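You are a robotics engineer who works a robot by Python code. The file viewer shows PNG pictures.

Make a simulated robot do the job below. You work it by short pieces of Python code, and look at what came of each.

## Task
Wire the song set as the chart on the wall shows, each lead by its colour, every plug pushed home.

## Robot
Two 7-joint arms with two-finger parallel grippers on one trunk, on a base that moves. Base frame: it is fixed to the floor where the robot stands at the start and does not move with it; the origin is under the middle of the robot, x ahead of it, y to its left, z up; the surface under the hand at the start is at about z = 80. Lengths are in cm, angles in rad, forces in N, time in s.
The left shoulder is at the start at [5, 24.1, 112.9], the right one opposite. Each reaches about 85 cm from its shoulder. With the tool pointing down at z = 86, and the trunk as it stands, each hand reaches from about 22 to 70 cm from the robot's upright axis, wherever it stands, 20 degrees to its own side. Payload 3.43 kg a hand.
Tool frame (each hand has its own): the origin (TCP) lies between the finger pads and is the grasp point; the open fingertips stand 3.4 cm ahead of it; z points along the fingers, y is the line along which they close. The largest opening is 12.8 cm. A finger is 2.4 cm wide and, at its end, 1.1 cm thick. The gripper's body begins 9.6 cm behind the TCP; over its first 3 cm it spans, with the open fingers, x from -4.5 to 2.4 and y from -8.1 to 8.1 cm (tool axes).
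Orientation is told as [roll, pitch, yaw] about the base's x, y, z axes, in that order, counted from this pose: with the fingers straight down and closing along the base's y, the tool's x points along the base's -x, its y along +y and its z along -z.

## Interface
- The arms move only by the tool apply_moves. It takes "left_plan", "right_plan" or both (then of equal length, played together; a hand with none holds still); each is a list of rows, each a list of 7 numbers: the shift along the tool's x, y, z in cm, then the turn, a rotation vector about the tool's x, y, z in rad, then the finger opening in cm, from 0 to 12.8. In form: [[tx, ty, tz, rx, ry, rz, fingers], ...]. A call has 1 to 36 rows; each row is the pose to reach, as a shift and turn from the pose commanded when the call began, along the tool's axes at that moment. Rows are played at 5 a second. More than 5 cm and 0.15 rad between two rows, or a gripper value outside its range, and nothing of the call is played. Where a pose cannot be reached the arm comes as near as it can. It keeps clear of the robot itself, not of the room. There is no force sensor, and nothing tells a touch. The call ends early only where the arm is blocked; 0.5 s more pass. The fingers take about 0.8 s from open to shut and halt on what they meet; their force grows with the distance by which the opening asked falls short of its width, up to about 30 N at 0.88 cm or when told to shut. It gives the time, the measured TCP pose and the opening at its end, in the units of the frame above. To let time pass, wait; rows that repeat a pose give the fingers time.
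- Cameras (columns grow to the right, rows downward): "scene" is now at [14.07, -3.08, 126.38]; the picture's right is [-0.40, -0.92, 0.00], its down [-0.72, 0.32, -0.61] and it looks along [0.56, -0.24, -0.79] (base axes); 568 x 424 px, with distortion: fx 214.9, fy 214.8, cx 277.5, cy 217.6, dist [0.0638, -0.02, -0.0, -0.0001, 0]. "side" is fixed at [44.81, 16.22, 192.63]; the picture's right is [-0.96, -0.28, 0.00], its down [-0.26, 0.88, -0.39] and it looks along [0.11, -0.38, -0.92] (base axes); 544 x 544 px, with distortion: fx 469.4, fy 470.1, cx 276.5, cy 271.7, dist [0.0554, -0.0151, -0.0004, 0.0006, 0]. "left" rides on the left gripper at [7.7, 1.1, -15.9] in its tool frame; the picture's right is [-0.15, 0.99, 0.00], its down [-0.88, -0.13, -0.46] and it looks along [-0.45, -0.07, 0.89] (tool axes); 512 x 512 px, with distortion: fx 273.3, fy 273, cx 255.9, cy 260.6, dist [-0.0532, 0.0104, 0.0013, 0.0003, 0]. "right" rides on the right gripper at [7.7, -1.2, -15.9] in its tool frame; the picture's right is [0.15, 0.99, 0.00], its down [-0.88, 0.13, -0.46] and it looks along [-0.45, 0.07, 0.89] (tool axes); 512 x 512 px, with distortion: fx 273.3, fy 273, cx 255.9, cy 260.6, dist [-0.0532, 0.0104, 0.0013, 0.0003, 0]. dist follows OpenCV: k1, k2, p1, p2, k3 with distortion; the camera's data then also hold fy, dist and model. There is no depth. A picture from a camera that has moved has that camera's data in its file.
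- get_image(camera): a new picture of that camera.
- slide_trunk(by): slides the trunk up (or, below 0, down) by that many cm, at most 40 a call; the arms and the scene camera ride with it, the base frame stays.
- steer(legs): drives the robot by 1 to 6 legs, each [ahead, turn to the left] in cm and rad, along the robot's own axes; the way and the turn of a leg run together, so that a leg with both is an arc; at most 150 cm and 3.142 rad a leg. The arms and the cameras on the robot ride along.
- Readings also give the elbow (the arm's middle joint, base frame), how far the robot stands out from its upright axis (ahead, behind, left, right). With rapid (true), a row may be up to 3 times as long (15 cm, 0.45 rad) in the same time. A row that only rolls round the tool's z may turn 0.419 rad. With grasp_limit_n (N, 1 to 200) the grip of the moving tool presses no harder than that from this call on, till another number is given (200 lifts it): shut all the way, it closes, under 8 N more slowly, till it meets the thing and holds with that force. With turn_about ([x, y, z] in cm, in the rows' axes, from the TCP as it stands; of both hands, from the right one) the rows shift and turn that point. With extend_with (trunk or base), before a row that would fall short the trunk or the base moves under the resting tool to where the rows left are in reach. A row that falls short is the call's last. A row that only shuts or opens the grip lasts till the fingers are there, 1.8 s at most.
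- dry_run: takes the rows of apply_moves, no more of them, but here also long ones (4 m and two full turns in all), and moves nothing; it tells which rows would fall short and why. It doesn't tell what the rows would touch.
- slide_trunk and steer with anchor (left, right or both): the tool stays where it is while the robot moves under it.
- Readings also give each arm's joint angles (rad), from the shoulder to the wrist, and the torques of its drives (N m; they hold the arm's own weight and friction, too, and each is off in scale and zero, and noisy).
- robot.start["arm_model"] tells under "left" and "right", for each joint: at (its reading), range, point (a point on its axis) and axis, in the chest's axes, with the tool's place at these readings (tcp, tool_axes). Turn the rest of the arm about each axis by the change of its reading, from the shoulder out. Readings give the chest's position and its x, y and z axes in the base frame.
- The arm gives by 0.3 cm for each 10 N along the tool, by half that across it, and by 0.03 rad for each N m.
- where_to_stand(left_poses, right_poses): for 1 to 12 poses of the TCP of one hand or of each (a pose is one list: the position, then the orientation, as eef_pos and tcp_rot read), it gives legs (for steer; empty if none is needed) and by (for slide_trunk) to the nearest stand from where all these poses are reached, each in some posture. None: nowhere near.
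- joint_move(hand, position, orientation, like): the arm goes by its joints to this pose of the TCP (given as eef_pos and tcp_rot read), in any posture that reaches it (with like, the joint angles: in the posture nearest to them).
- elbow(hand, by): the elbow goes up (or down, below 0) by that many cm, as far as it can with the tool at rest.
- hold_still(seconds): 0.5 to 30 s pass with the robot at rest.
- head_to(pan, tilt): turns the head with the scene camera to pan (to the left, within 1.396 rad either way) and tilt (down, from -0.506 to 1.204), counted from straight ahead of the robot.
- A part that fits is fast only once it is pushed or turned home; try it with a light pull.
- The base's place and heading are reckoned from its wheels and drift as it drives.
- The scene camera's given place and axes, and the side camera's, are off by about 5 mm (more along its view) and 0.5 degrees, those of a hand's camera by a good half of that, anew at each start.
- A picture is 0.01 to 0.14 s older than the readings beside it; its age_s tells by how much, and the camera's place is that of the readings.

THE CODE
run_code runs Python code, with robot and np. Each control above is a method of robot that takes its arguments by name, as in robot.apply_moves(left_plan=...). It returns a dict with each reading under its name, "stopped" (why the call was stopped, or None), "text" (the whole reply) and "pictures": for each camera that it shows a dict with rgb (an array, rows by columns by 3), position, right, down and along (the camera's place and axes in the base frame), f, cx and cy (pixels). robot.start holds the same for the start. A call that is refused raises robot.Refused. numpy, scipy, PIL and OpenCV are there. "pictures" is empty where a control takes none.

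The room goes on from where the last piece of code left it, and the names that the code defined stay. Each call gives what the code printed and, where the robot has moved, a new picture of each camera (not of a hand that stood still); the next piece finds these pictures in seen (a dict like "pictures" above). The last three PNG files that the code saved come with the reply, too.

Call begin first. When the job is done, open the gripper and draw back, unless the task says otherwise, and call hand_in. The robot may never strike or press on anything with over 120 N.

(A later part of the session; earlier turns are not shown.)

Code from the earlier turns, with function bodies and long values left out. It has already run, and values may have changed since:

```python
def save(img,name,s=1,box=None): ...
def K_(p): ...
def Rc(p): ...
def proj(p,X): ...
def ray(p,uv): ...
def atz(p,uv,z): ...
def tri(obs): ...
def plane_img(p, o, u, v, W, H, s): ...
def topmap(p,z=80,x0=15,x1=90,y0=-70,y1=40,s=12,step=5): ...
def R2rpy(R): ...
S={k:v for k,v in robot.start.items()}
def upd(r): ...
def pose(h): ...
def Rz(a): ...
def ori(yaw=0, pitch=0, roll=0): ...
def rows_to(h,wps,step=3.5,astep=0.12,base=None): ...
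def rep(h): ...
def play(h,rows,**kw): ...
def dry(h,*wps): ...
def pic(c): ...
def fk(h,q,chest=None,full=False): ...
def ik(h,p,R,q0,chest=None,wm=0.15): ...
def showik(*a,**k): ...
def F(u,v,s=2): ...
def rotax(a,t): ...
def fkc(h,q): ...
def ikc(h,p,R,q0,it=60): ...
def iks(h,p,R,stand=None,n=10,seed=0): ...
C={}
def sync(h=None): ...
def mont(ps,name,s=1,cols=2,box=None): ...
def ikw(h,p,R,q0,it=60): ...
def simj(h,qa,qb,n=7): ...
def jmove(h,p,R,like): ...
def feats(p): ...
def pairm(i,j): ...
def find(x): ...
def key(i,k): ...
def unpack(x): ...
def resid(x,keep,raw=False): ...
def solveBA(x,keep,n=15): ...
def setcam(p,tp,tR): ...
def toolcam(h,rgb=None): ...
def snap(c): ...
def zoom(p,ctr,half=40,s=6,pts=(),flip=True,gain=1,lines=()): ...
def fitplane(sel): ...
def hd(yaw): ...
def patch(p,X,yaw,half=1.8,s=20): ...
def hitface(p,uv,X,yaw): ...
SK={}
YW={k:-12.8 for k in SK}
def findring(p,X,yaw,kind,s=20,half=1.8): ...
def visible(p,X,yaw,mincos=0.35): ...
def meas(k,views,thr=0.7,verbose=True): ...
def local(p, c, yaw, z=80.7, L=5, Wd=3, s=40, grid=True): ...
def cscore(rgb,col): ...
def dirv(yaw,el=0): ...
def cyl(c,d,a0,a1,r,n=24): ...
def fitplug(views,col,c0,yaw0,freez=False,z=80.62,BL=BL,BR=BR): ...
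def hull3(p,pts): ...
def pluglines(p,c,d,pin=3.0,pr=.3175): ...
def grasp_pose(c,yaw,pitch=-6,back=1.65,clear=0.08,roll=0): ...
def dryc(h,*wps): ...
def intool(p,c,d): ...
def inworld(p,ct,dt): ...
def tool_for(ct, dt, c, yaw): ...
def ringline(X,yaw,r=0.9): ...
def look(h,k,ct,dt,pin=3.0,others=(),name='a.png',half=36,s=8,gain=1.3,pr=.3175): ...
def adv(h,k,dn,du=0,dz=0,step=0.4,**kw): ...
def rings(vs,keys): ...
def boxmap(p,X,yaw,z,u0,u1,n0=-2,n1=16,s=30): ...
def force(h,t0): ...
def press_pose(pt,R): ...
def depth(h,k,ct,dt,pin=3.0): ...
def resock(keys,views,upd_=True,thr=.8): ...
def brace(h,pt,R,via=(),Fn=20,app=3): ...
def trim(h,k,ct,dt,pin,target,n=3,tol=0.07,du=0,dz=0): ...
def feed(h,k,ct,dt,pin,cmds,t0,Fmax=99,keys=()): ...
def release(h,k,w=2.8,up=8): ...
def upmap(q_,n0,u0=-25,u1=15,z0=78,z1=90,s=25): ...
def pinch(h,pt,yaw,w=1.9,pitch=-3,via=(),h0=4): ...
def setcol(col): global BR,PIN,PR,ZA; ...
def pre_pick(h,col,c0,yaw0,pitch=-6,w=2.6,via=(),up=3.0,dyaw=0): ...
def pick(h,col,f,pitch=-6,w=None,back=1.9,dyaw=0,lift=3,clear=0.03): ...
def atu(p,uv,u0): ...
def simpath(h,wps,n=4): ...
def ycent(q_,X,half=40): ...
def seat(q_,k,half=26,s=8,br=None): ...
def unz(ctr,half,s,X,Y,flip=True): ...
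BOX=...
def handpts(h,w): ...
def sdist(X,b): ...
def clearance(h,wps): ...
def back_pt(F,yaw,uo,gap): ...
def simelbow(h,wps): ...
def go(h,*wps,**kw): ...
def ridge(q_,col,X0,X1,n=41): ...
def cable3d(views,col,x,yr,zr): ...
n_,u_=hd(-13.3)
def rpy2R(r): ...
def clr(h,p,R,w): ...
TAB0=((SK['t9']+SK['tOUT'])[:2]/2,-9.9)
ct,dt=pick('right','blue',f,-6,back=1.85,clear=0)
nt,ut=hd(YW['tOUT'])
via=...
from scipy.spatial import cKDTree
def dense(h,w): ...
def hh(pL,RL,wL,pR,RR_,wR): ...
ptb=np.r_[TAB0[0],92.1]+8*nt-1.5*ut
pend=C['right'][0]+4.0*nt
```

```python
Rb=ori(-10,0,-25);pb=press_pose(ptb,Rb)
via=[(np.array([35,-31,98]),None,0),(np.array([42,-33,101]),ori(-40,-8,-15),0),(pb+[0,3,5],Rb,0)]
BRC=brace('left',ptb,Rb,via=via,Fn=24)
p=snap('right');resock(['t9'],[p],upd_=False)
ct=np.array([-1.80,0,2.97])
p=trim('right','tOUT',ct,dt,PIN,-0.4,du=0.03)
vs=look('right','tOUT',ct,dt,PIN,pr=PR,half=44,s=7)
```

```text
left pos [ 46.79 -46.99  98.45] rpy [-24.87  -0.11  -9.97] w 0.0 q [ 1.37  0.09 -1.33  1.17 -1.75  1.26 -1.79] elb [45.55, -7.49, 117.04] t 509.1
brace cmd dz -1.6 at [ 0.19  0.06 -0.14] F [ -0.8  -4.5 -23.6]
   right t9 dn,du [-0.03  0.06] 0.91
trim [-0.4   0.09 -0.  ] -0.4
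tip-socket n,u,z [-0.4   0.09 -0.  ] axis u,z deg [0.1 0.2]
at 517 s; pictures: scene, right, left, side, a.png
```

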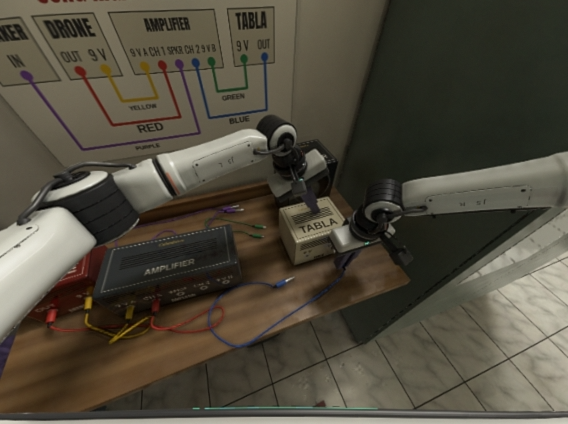

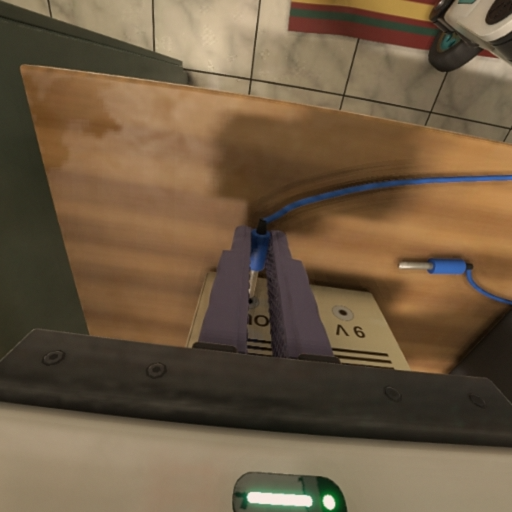

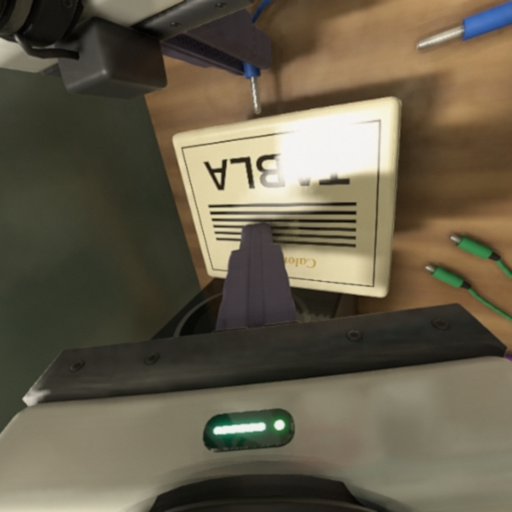

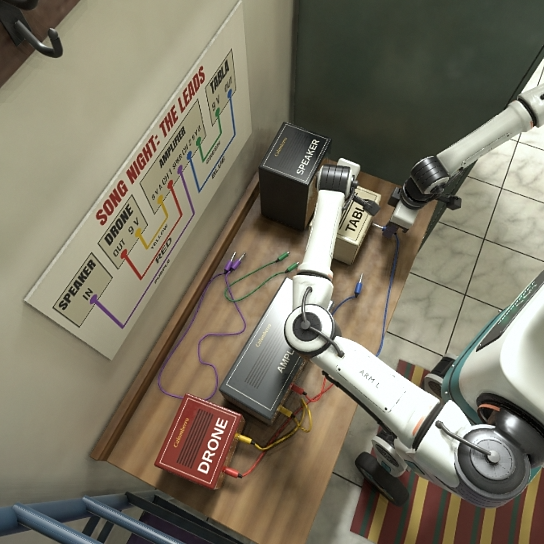

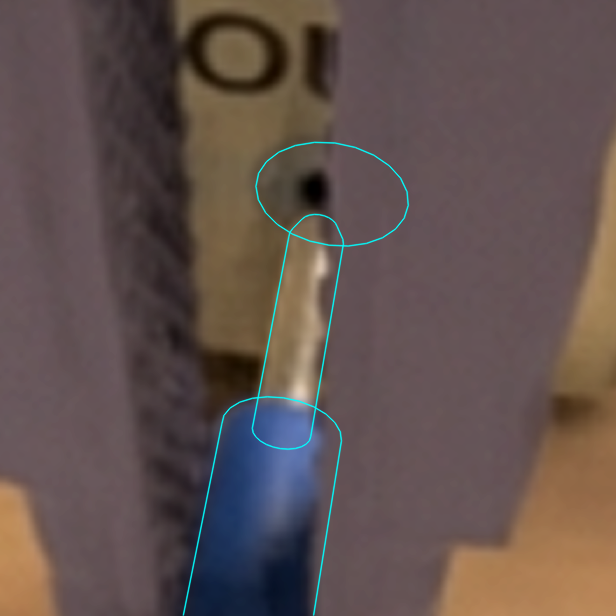

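```python
tq0=np.array(S['right_joint torques'])
ok=feed('right','tOUT',ct,dt,PIN,[0.2,0.7,1.3],tq0,Fmax=9,keys=['t9'])
if ok: ok=feed('right','tOUT',ct,dt,PIN,[2.0,2.6,3.1,3.5,3.9,4.3],tq0,Fmax=18.5,keys=['t9'])
vs=look('right','tOUT',ct,dt,PIN,pr=PR,half=44,s=7,others=['left'])
```

```text
cmd 0.20 at [ 0.2   0.08 -0.14] Fn -0.4 Fu -0.3 Fz 1.3 box [-0.05]
cmd 0.70 at [ 0.77 -0.   -0.03] Fn 0.6 Fu -0.1 Fz -1.5 box [0.05]
cmd 1.30 at [ 1.24  0.1  -0.04] Fn 2.8 Fu 0.1 Fz -0.8 box [0.01]
cmd 2.00 at [ 1.84  0.04 -0.02] Fn 4.7 Fu 0.9 Fz -3.5 box []
cmd 2.60 at [ 2.04 -0.07  0.04] Fn 9.4 Fu 0.0 Fz -2.8 box []
cmd 3.10 at [ 2.6  -0.   -0.04] Fn 9.1 Fu 0.5 Fz -3.8 box []
cmd 3.50 at [ 3.02 -0.06  0.  ] Fn 9.1 Fu 0.9 Fz -3.3 box []
cmd 3.90 at [ 3.1   0.02 -0.05] Fn 14.8 Fu 0.5 Fz -4.7 box []
cmd 4.30 at [ 3.08  0.02 -0.11] Fn 21.0 Fu 0.6 Fz -7.6 box []
tip-socket n,u,z [ 3.08  0.02 -0.11] axis u,z deg [-0.1 -1.5]
at 523 s; pictures: scene, right, side, a.png
```

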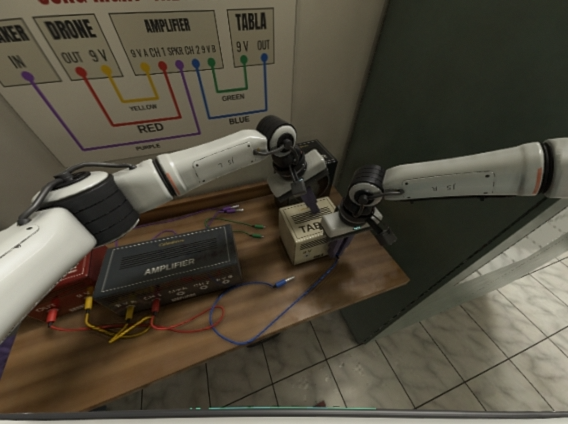

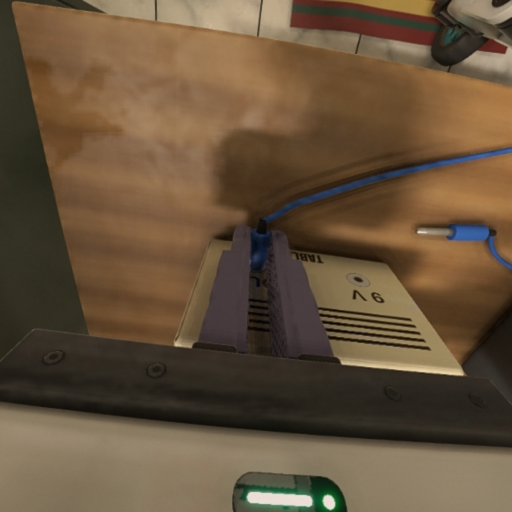

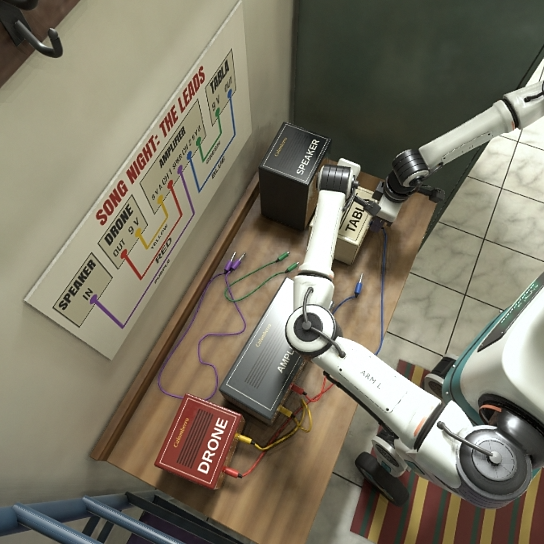

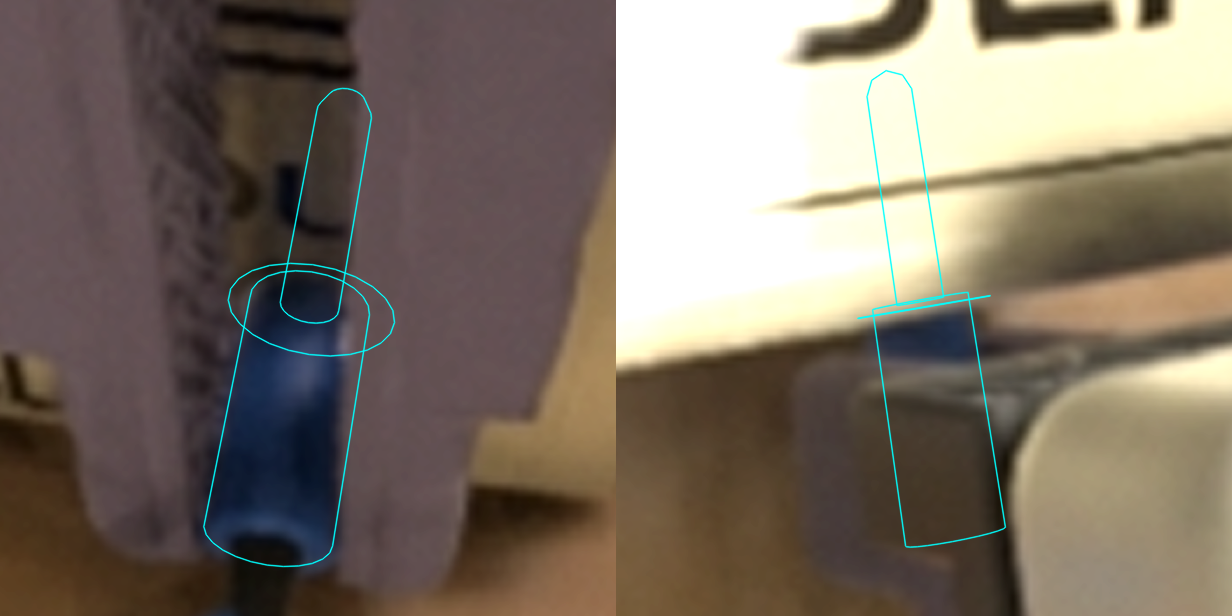

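```python
feed('right','tOUT',ct,dt,PIN,[3.4,2.65,3.15],tq0,Fmax=30)
release('right','tOUT',w=3.0,up=8)
go('left',(BRC[0]+[0,0,4],None),step=1.5,check=False,quiet=True)
pr_=snap('right');pl=snap('left')
resock(['t9'],[pr_],upd_=False)
save(np.hstack([seat(pr_,'tOUT',half=30),seat(pl,'tOUT',half=30)]),'a.png')
save(topmap(pr_,80.5,24,46,-56,-16,s=22),'b.png')
```

```text
cmd 3.40 at [ 3.15 -0.02 -0.07] Fn 8.6 Fu 1.6 Fz -2.4 box []
cmd 2.65 at [3.08 0.01 0.  ] Fn -4.5 Fu 1.2 Fz 0.7 box []
cmd 3.15 at [ 3.1   0.02 -0.02] Fn 1.7 Fu 0.2 Fz 0.9 box []
   right t9 dn,du [-0.07  0.06] 0.91
at 530 s; pictures: scene, right, left, side, a.png, b.png
```

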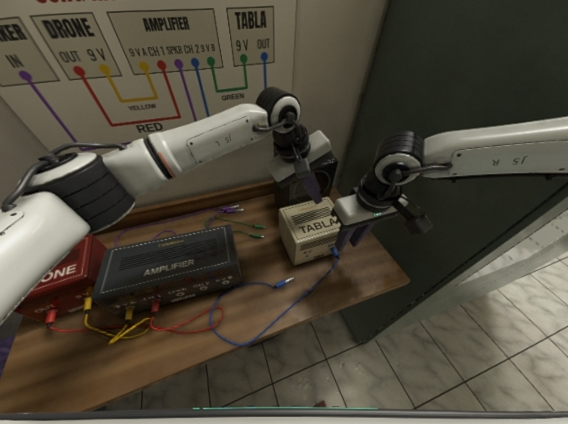

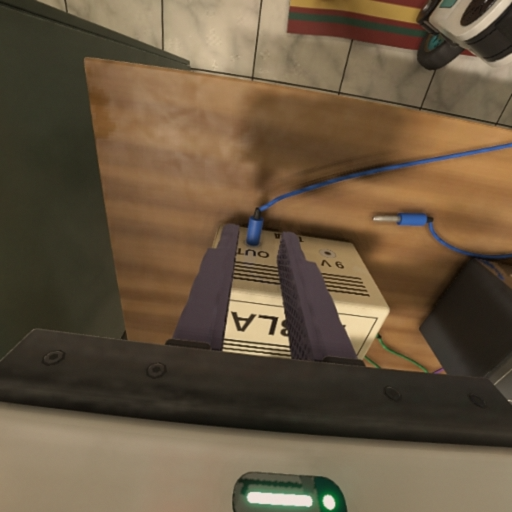

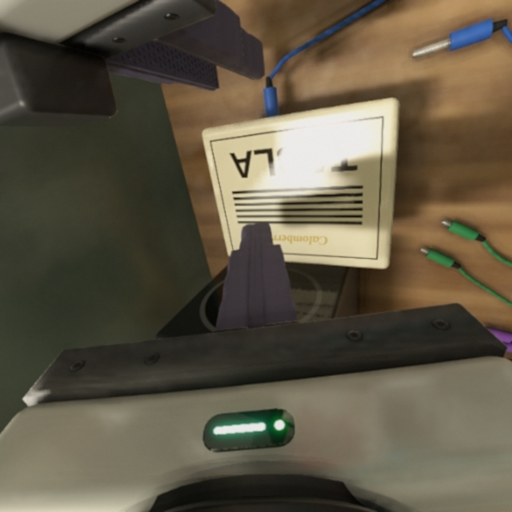

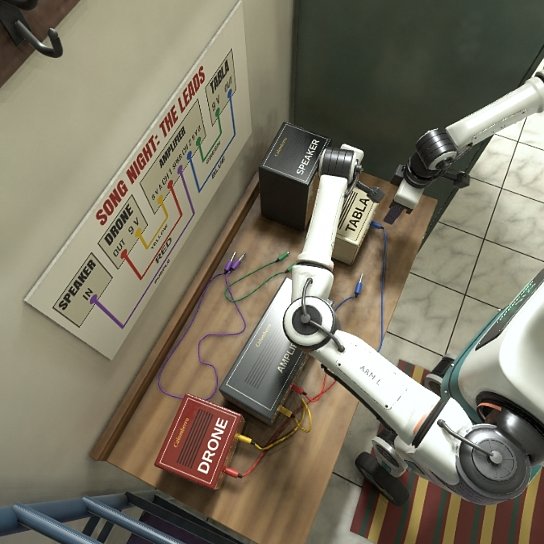

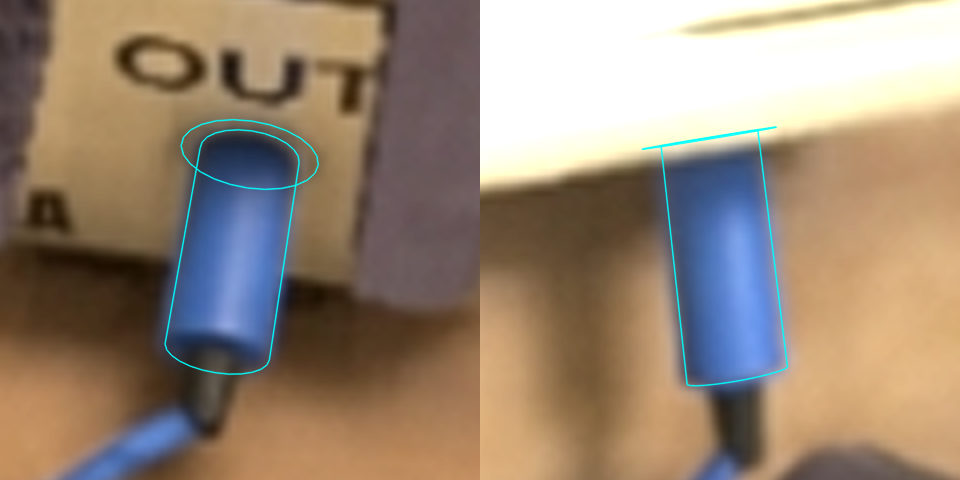

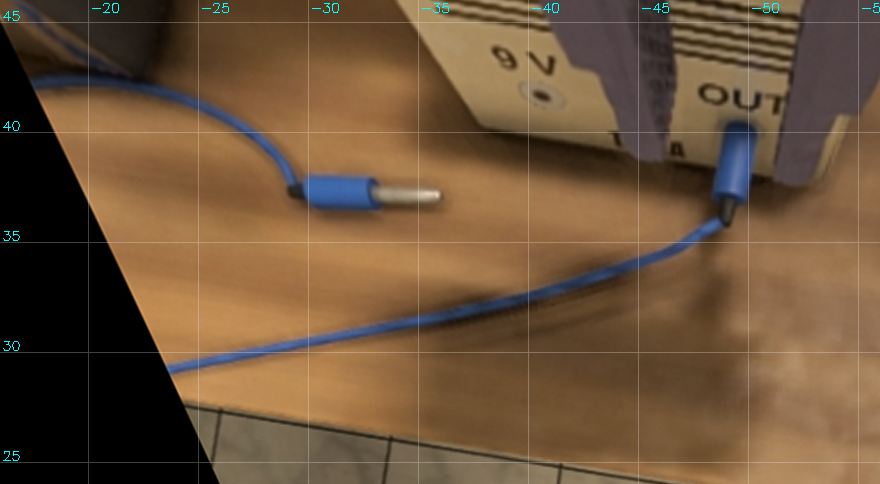

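```python
go('left',(np.array([47,-36,102]),ori(-10,0,-15)),(np.array([49,-4,101]),ori(-13,-5,-5)),quiet=True)
go('right',(np.array([32,-40,96]),ori(-50,-6),2.6),quiet=True)
r=upd(robot.steer(legs=[[0,0.33]],anchor='both'));sync();print(r['stopped'],S['robot x, y, heading'],S['stands out'])
f,p=pre_pick('right','blue',[37.2,-33.0],-93,pitch=-6,w=2.6,via=[(np.array([35.5,-32,94]),ori(-90,-6),2.6)])
save(zoom(p,proj(p,f[0])[0],42,7,lines=pluglines(p,f[0],dirv(f[1]),PIN,PR)),'a.png')
```

```text
None [2.47, -12.09, -0.172] [48.0, 28.0, 50.8, 54.5]
fit (array([ 37.1642, -33.3869,  80.73  ]), np.float64(-91.71675954651299), np.float64(0.159), 1)
at 542 s; pictures: scene, right, left, side, a.png
```

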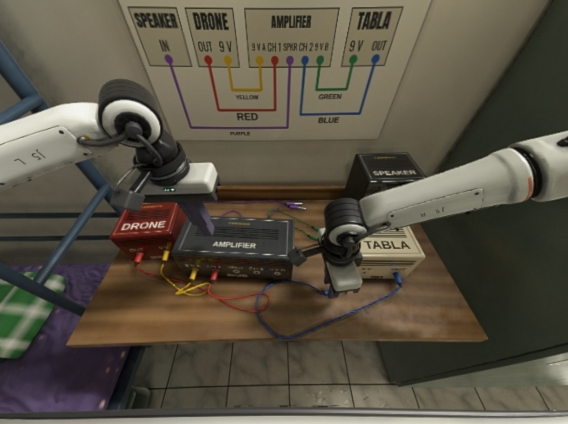

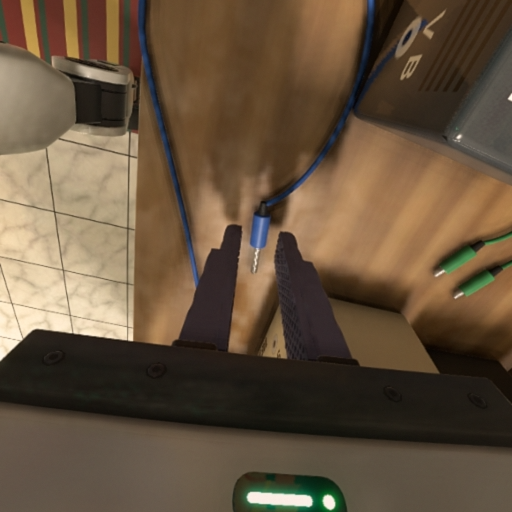

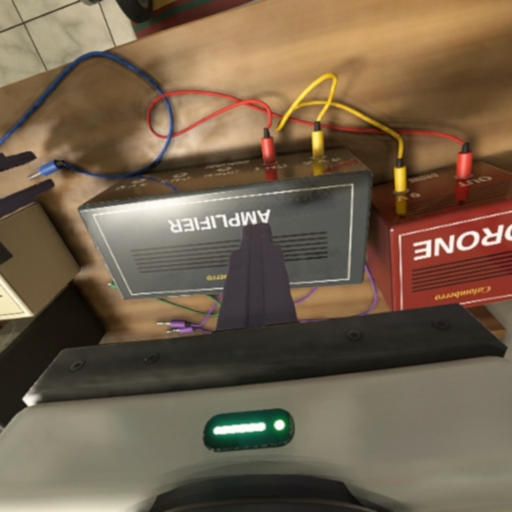

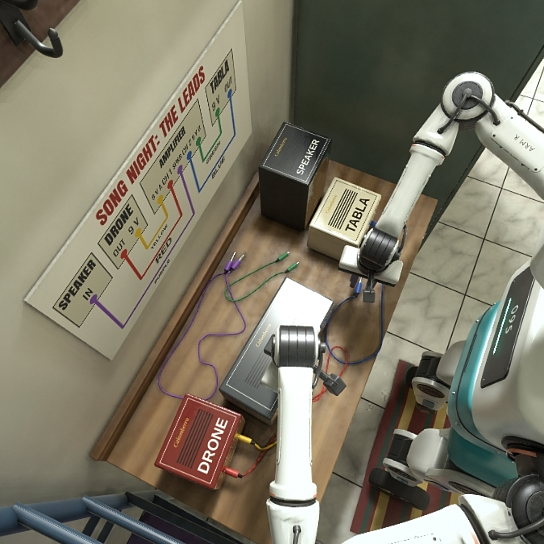

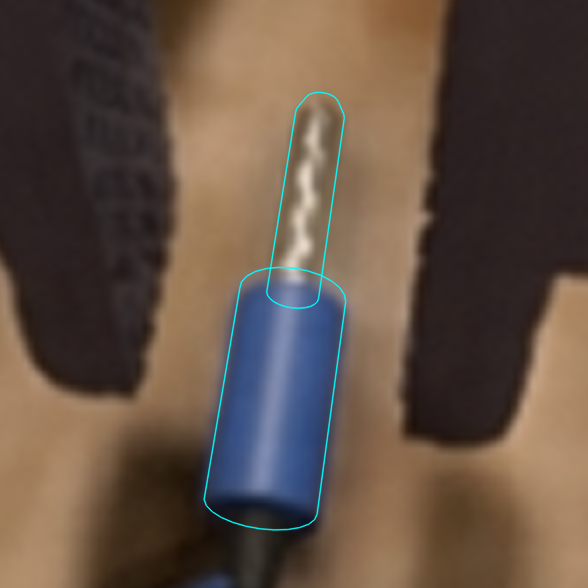

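```python
ct,dt=pick('right','blue',f,-6,back=1.85,clear=0)
ct=ct+[0.05,0,-0.06]
pp,RR=tool_for(ct,dt,SK['CH2']-(PIN+1.2)*n_,YW['CH2']);print(pp)
go('left',(np.array([53,2,101]),ori(-13,-3,-15)),quiet=True)
go('right',(np.array([36,-28,92]),ori(-80,-6)),(np.array([35.5,-17,93]),ori(-40,-6)),(pp-1.2*n_+[0,0,3],RR),(pp,RR),step=1.8)
vs=look('right','CH2',ct,dt,PIN,name='b.png',pr=PR,half=44,s=7)
```

```text
right pos [ 37.17 -31.28  86.66] rpy [ -0.06  -5.84 -91.67] w 1.26 q [ 1.7   0.46 -2.14  1.98 -1.7   1.15 -0.19] elb [29.24, -53.87, 125.27] t 545.8
in hand [-1.8188  0.008   3.2137] [-0.9947  0.0003  0.1025] tcp z 0.1535270210525539
[ 38.4556 -12.096   86.9758]
right pos [ 38.34 -12.14  86.99] rpy [ -0.06  -6.13 -13.46] w 1.26 q [ 1.63 -0.06 -2.03  1.71 -1.69  1.13 -1.26] elb [34.39, -38.18, 123.94] t 550.8
tip-socket n,u,z [-1.31 -0.06  0.04] axis u,z deg [-0.2  0.3]
at 551 s; pictures: scene, right, left, side, a.png, b.png
```

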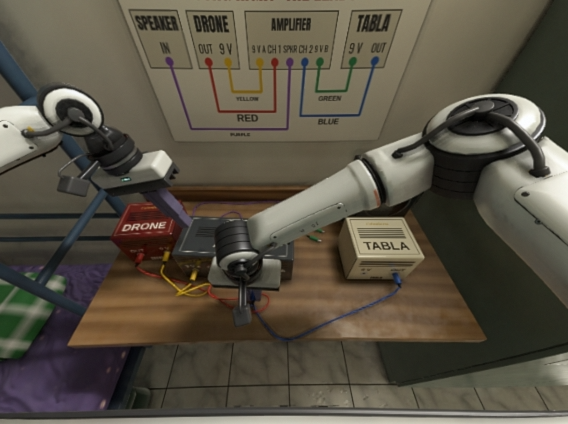

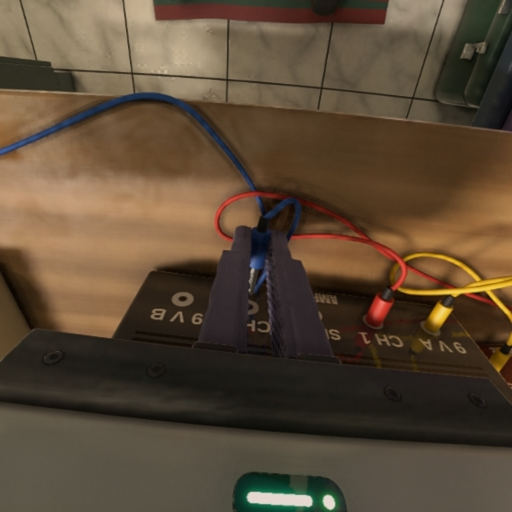

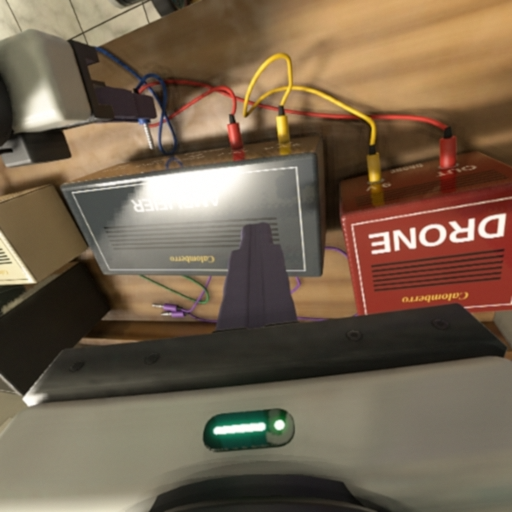

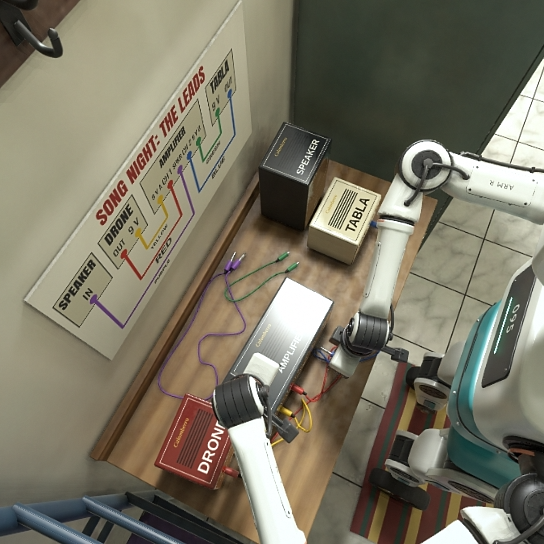

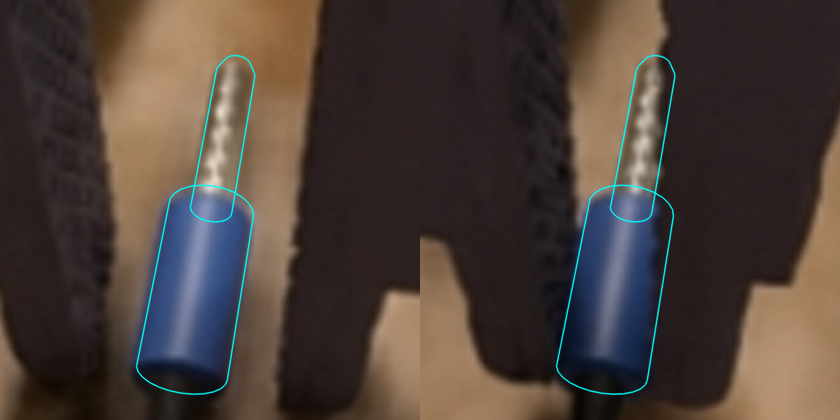

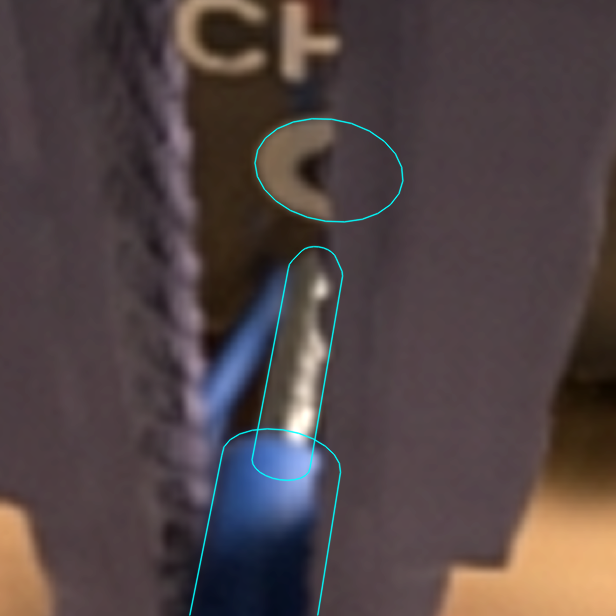

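```python
for yw in(-80,-72,-65):
    via=[(np.array([44,2,100]),ori(-45,-10),7),(np.array([40.5,1,97]),ori(yw,-15),7),(np.array([40,0.5,91]),ori(yw,-18),7)]
    t_=dryc('left',*via);print(yw,t_[:100])
    if t_.startswith('every'): break
print(hh(via[-1][0],via[-1][1],7,*C['right'],1.3))
go('left',*via)
p=trim('right','CH2',ct,dt,PIN,-0.8)
vs=look('right','CH2',ct,dt,PIN,others=['left'],pr=PR,half=44,s=7)
```

```text
-80 left hand would fall short: row 6, 7 (row 6: joint 7 at its end (1 is at the shoulder); short by 1.5
-72 every row is in reach
1.6859029591760322
left pos [39.92  0.45 90.91] rpy [ -0.29 -17.99 -72.19] w 7.0 q [ 1.88  1.06 -2.3   2.32 -1.84  0.83 -2.94] elb [31.52, 34.05, 126.62] t 555.0
trim [-0.96 -0.02 -0.01] -0.8
tip-socket n,u,z [-0.96 -0.02 -0.01] axis u,z deg [-0.3  0.3]
at 557 s; pictures: scene, right, left, side, a.png
```

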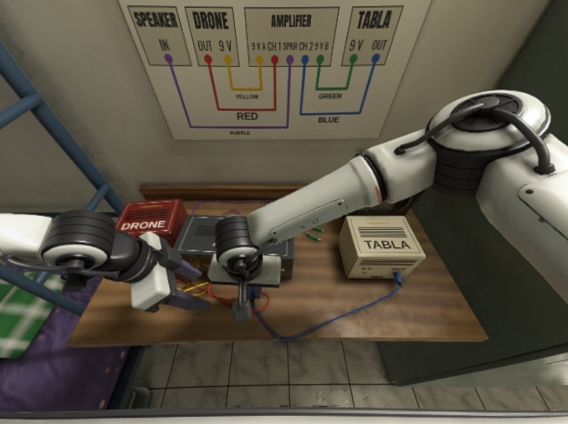

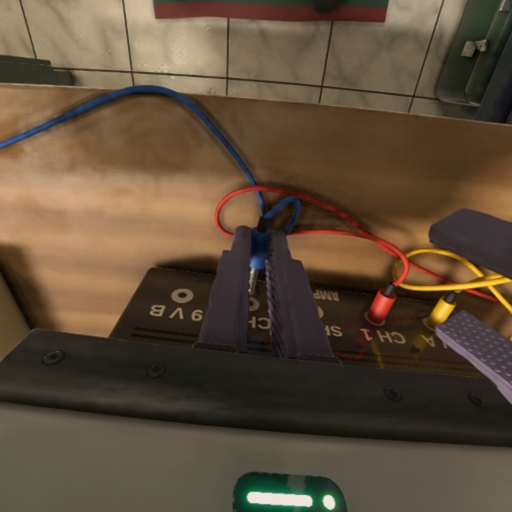

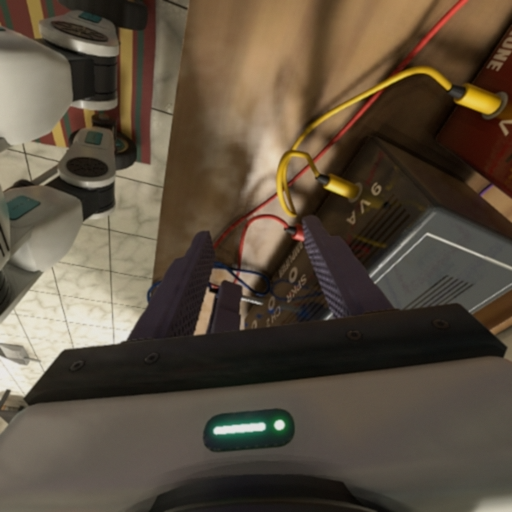

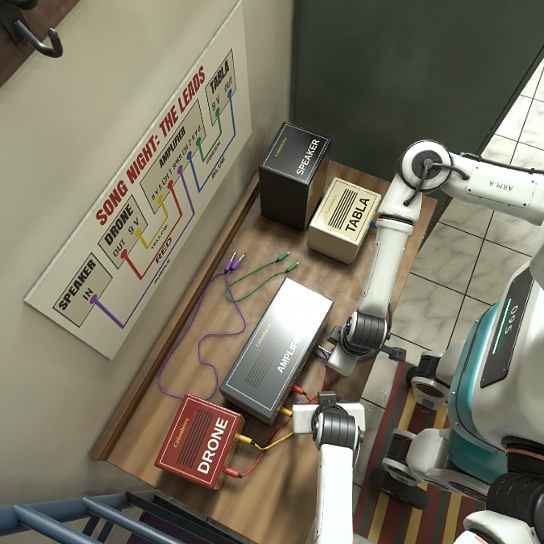

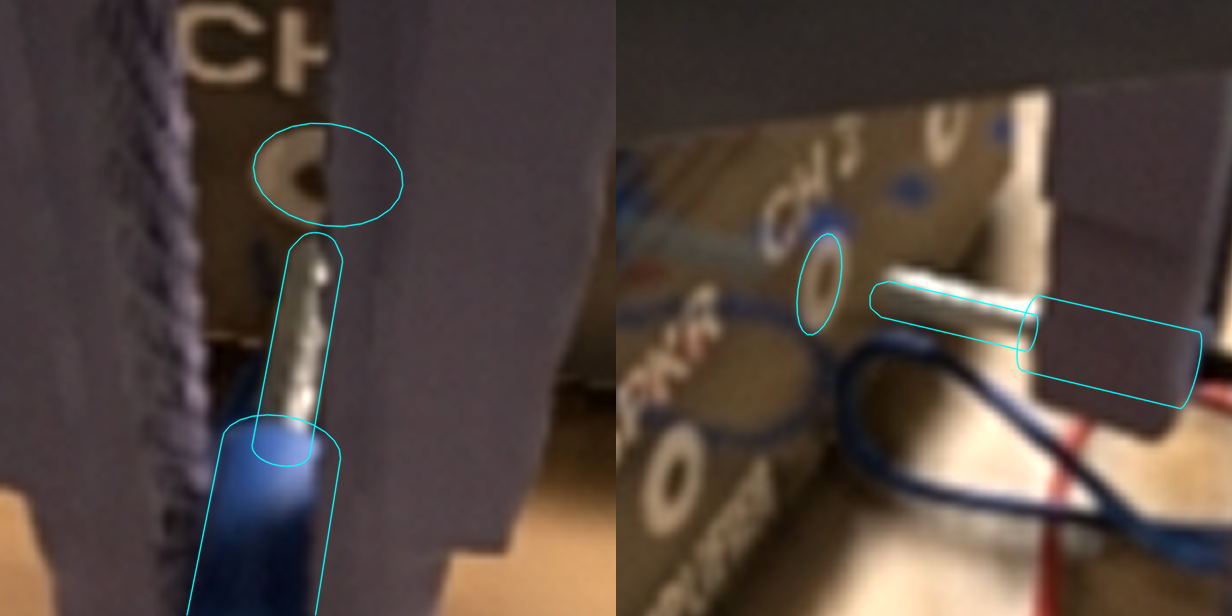

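```python
ct=np.array([-1.70,0,2.93])
p=trim('right','CH2',ct,dt,PIN,-0.6)
vs=look('right','CH2',ct,dt,PIN,others=['left'],pr=PR,half=44,s=7)
ptb=np.r_[SK['SPKR'][:2],91.55]+9*n_+1*u_;Rb=ori(-13,-5,-22);pb=press_pose(ptb,Rb)
print(hh(pb,Rb,0,C['right'][0]+4*n_,C['right'][1],1.3))
via=[(np.array([40.5,2,98]),ori(-65,-15),0),(np.array([48,2,101]),ori(-25,-8,-12),0)]
BRC=brace('left',ptb,Rb,via=via,Fn=24)
p=trim('right','CH2',ct,dt,PIN,-0.4,du=0.02)
vs=look('right','CH2',ct,dt,PIN,pr=PR,half=44,s=7,name='b.png')
```

```text
trim [-0.65 -0.04  0.  ] -0.6
tip-socket n,u,z [-0.65 -0.04  0.  ] axis u,z deg [-0.2  0.3]
4.447099297474705
ELBOW left bunk 6.8 [ 30.  35. 129.]
Traceback (most recent call last):
  File "code139", line 7, in <module>
    BRC=brace('left',ptb,Rb,via=via,Fn=24)
  File "code52", line 4, in brace
    r=go(h,*via,(pb+[0,0,app],R,0))
  File "code98", line 4, in go
    def go(h,*wps,**kw): kw.setdefault('emin',8.8);return _go3(h,*wps,**kw)
                                                          ~~~~^^^^^^^^^^^^^
  File "code88", line 16, in go
    if d<emin: print('ELBOW',h,k,round(d,1),np.round(E[sdist(E[:,0],BOX[k]).argmin(),0]));raise RuntimeError('elbow')
                                                                                          ^^^^^^^^^^^^^^^^^^^^^^^^^^^
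RuntimeError: elbow
at 557 s; pictures: scene, right, side, a.png
```

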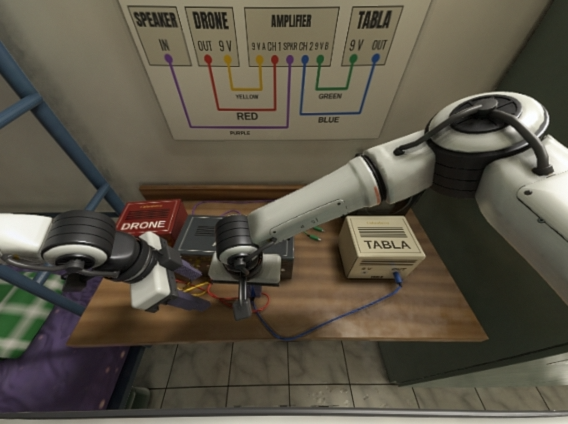

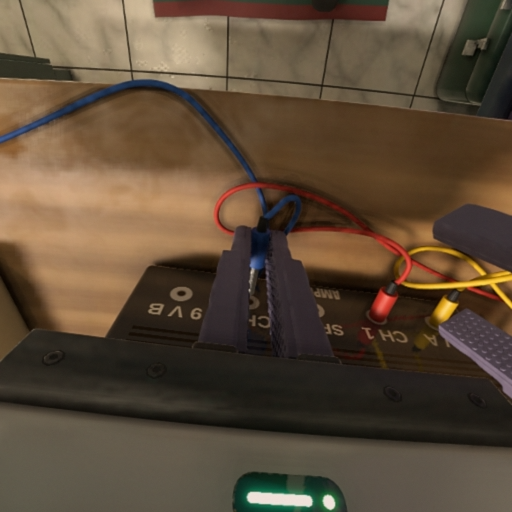

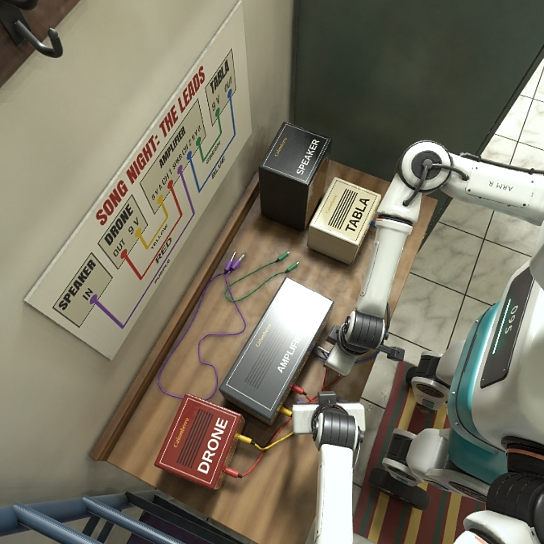

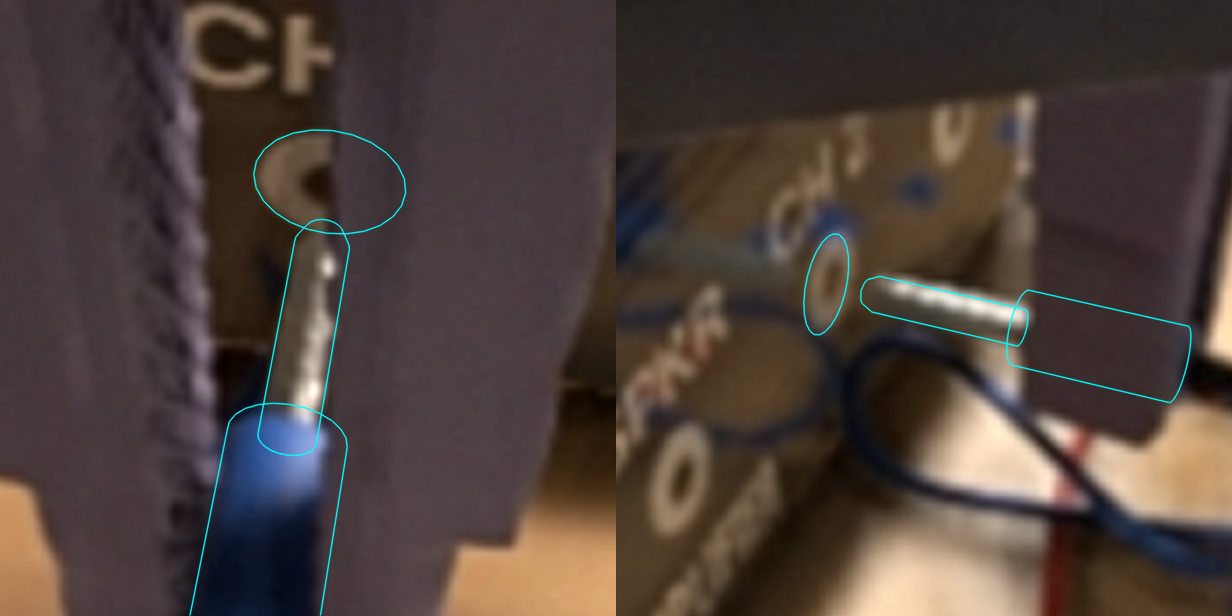

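```python
p=trim('right','CH2',ct,dt,PIN,-0.4,du=0.02)
tq0=np.array(S['right_joint torques'])
ok=feed('right','CH2',ct,dt,PIN,[0.2,0.7,1.3],tq0,Fmax=6,keys=['B'])
vs=look('right','CH2',ct,dt,PIN,others=['left'],pr=PR,half=44,s=7)
via=[(np.array([39.5,3.5,92]),ori(-50,-10),0),(np.array([41,4.5,96.5]),ori(-25,-6),0),(np.array([47,1,98]),ori(-15,-5,-10),0)]
E=simelbow('left',via+[(pb+[0,0,3],Rb,0)]);print(np.round(E[::3,0]),[round(sdist(E[:,0],BOX[k]).min(),1) for k in('bunk','ladder')])
```

```text
trim [-0.56  0.05 -0.03] -0.4
cmd 0.20 at [ 0.12  0.12 -0.03] Fn 0.2 Fu 0.4 Fz -0.9 box [-0.05]
cmd 0.70 at [ 0.09  0.1  -0.07] Fn 7.2 Fu 1.6 Fz -2.4 box [-0.16]
tip-socket n,u,z [ 0.09  0.1  -0.07] axis u,z deg [-0.3 -0.5]
[[ 32.  34. 127.]
 [ 32.  34. 128.]
 [ 32.  33. 129.]
 [ 35.  30. 129.]
 [ 39.  25. 127.]] [np.float64(7.7), np.float64(12.8)]
at 560 s; pictures: scene, right, side, a.png
```

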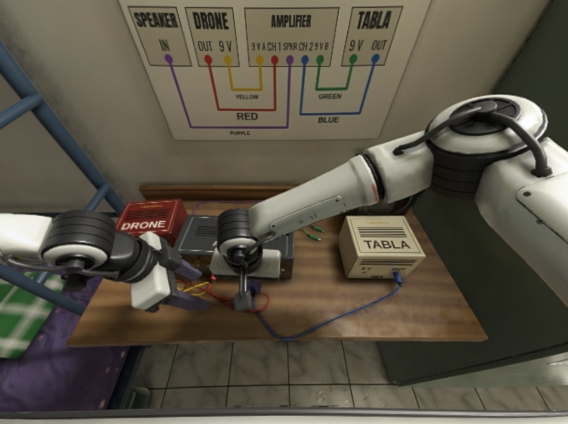

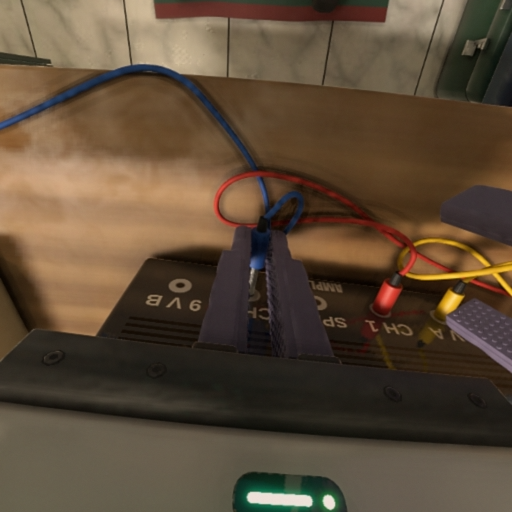

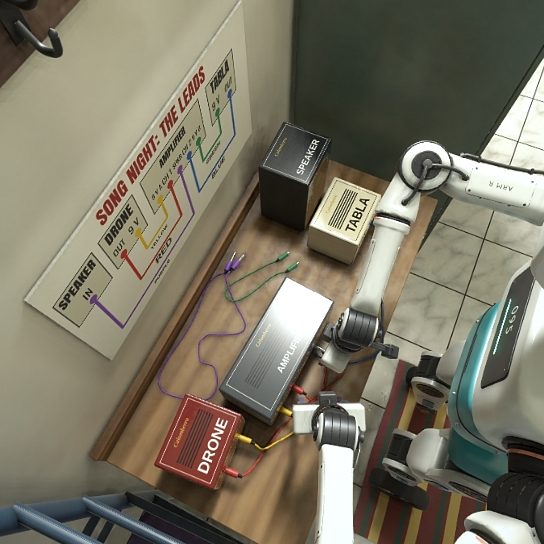

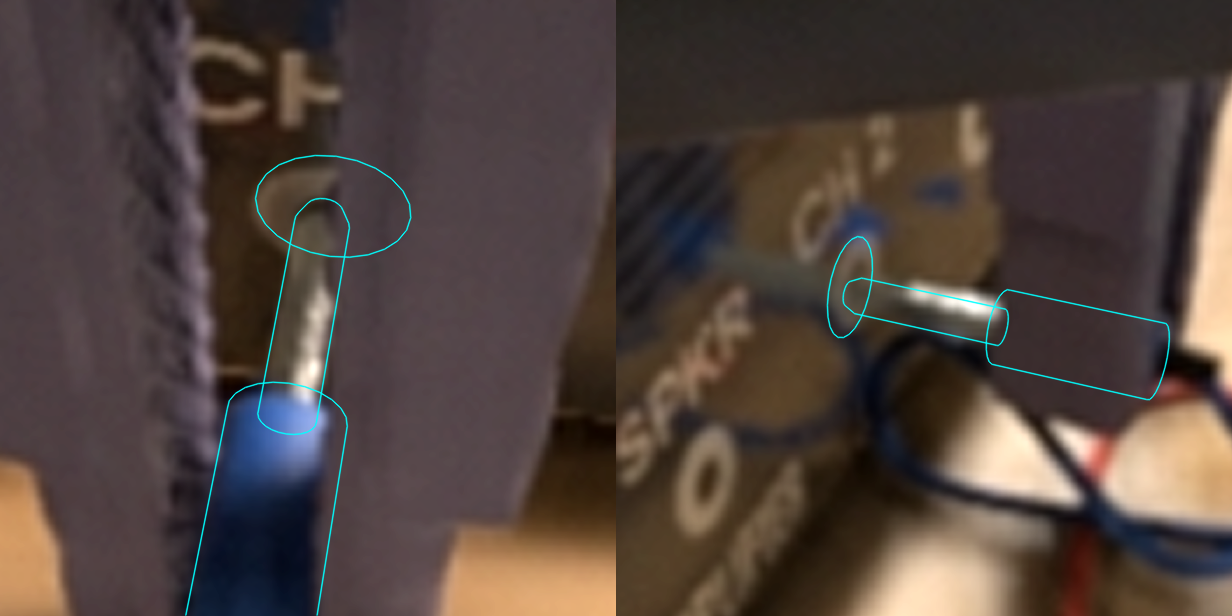

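```python
adv('right','CH2',-1.0,-0.1,0.1,hold=1)
vs=look('right','CH2',ct,dt,PIN,others=['left'],pr=PR,half=44,s=7,name='b.png')
save(np.hstack([zoom(q_,proj(q_,SK['CH2'])[0],20,15,gain=1.8) for q_ in vs]),'a.png')
resock(['B','SPKR'],vs,upd_=False)
```

```text
tip-socket n,u,z [-0.4  -0.06 -0.03] axis u,z deg [-0.2 -0. ]
   right B dn,du [-0.07 -0.02] 0.95
   left SPKR dn,du [-0.06 -0.13] 0.9
at 561 s; pictures: scene, right, side, b.png, a.png
```

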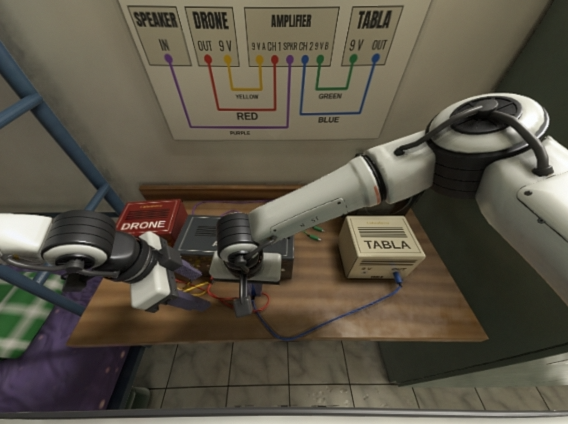

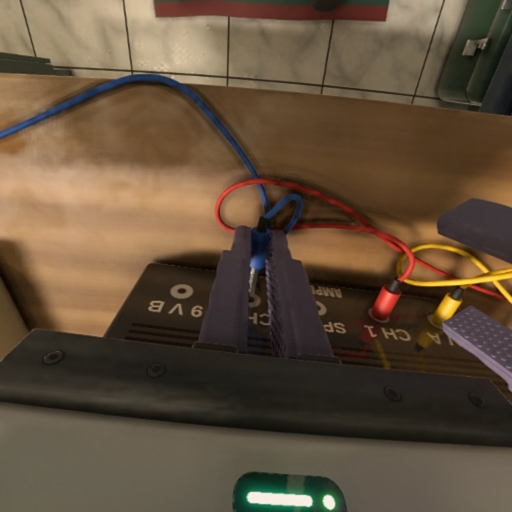

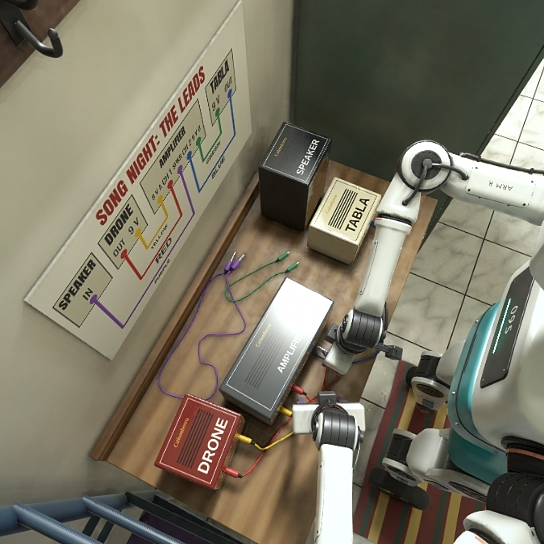

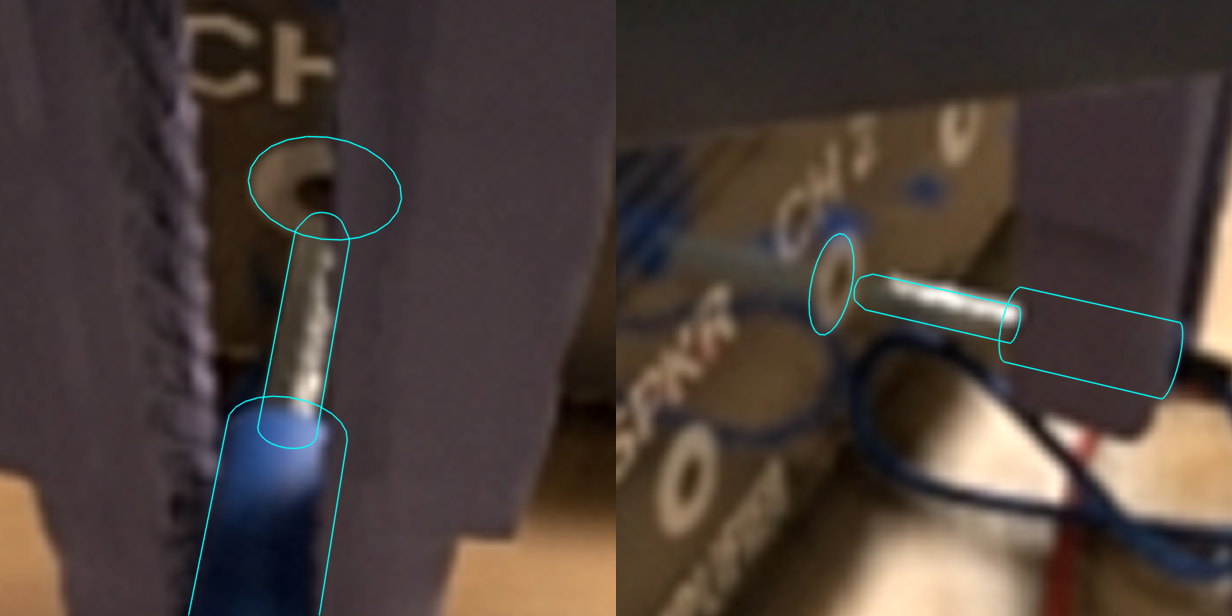

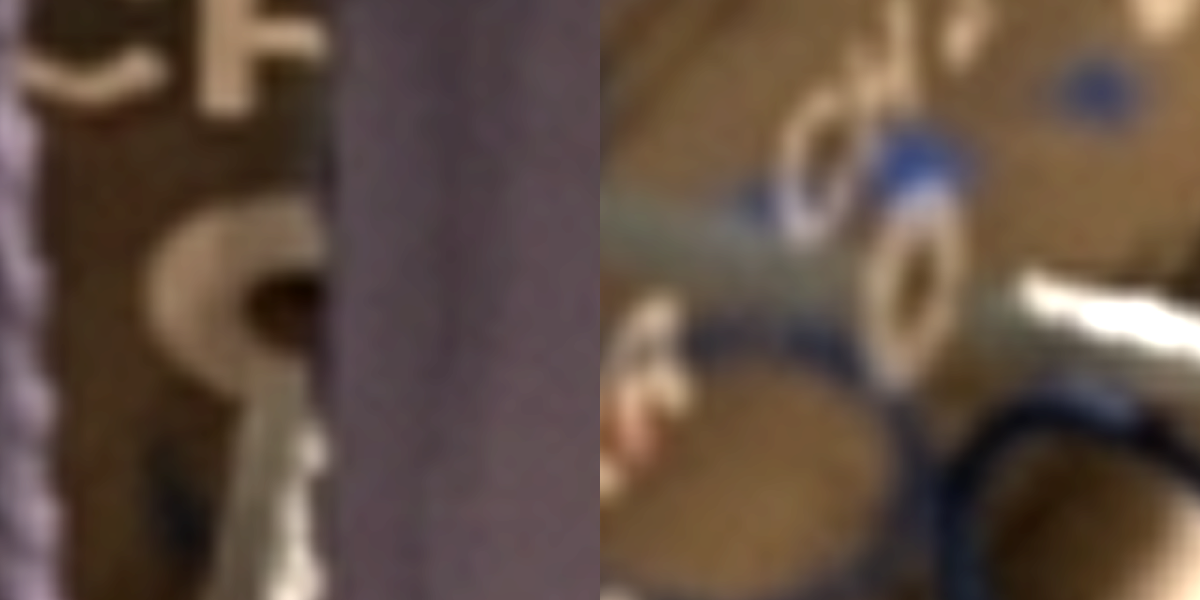

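```python
adv('right','CH2',0.1,0,0.03)
tq0=np.array(S['right_joint torques'])
ok=feed('right','CH2',ct,dt,PIN,[0.15,0.5,0.9,1.3],tq0,Fmax=5.5,keys=['B'])
vs=look('right','CH2',ct,dt,PIN,others=['left'],pr=PR,half=44,s=7)
```

```text
cmd 0.15 at [ 0.14 -0.07  0.12] Fn -0.1 Fu 0.2 Fz -0.3 box [0.06]
cmd 0.50 at [ 0.35 -0.03  0.13] Fn 1.3 Fu -0.7 Fz -1.0 box [-0.01]
cmd 0.90 at [ 0.71 -0.02  0.19] Fn 1.6 Fu -1.7 Fz -3.0 box [-0.05]
cmd 1.30 at [ 1.14 -0.07  0.07] Fn 2.4 Fu -1.7 Fz -3.0 box [-0.05]
tip-socket n,u,z [ 1.14 -0.07  0.07] axis u,z deg [0.  0.1]
at 564 s; pictures: scene, right, side, a.png
```

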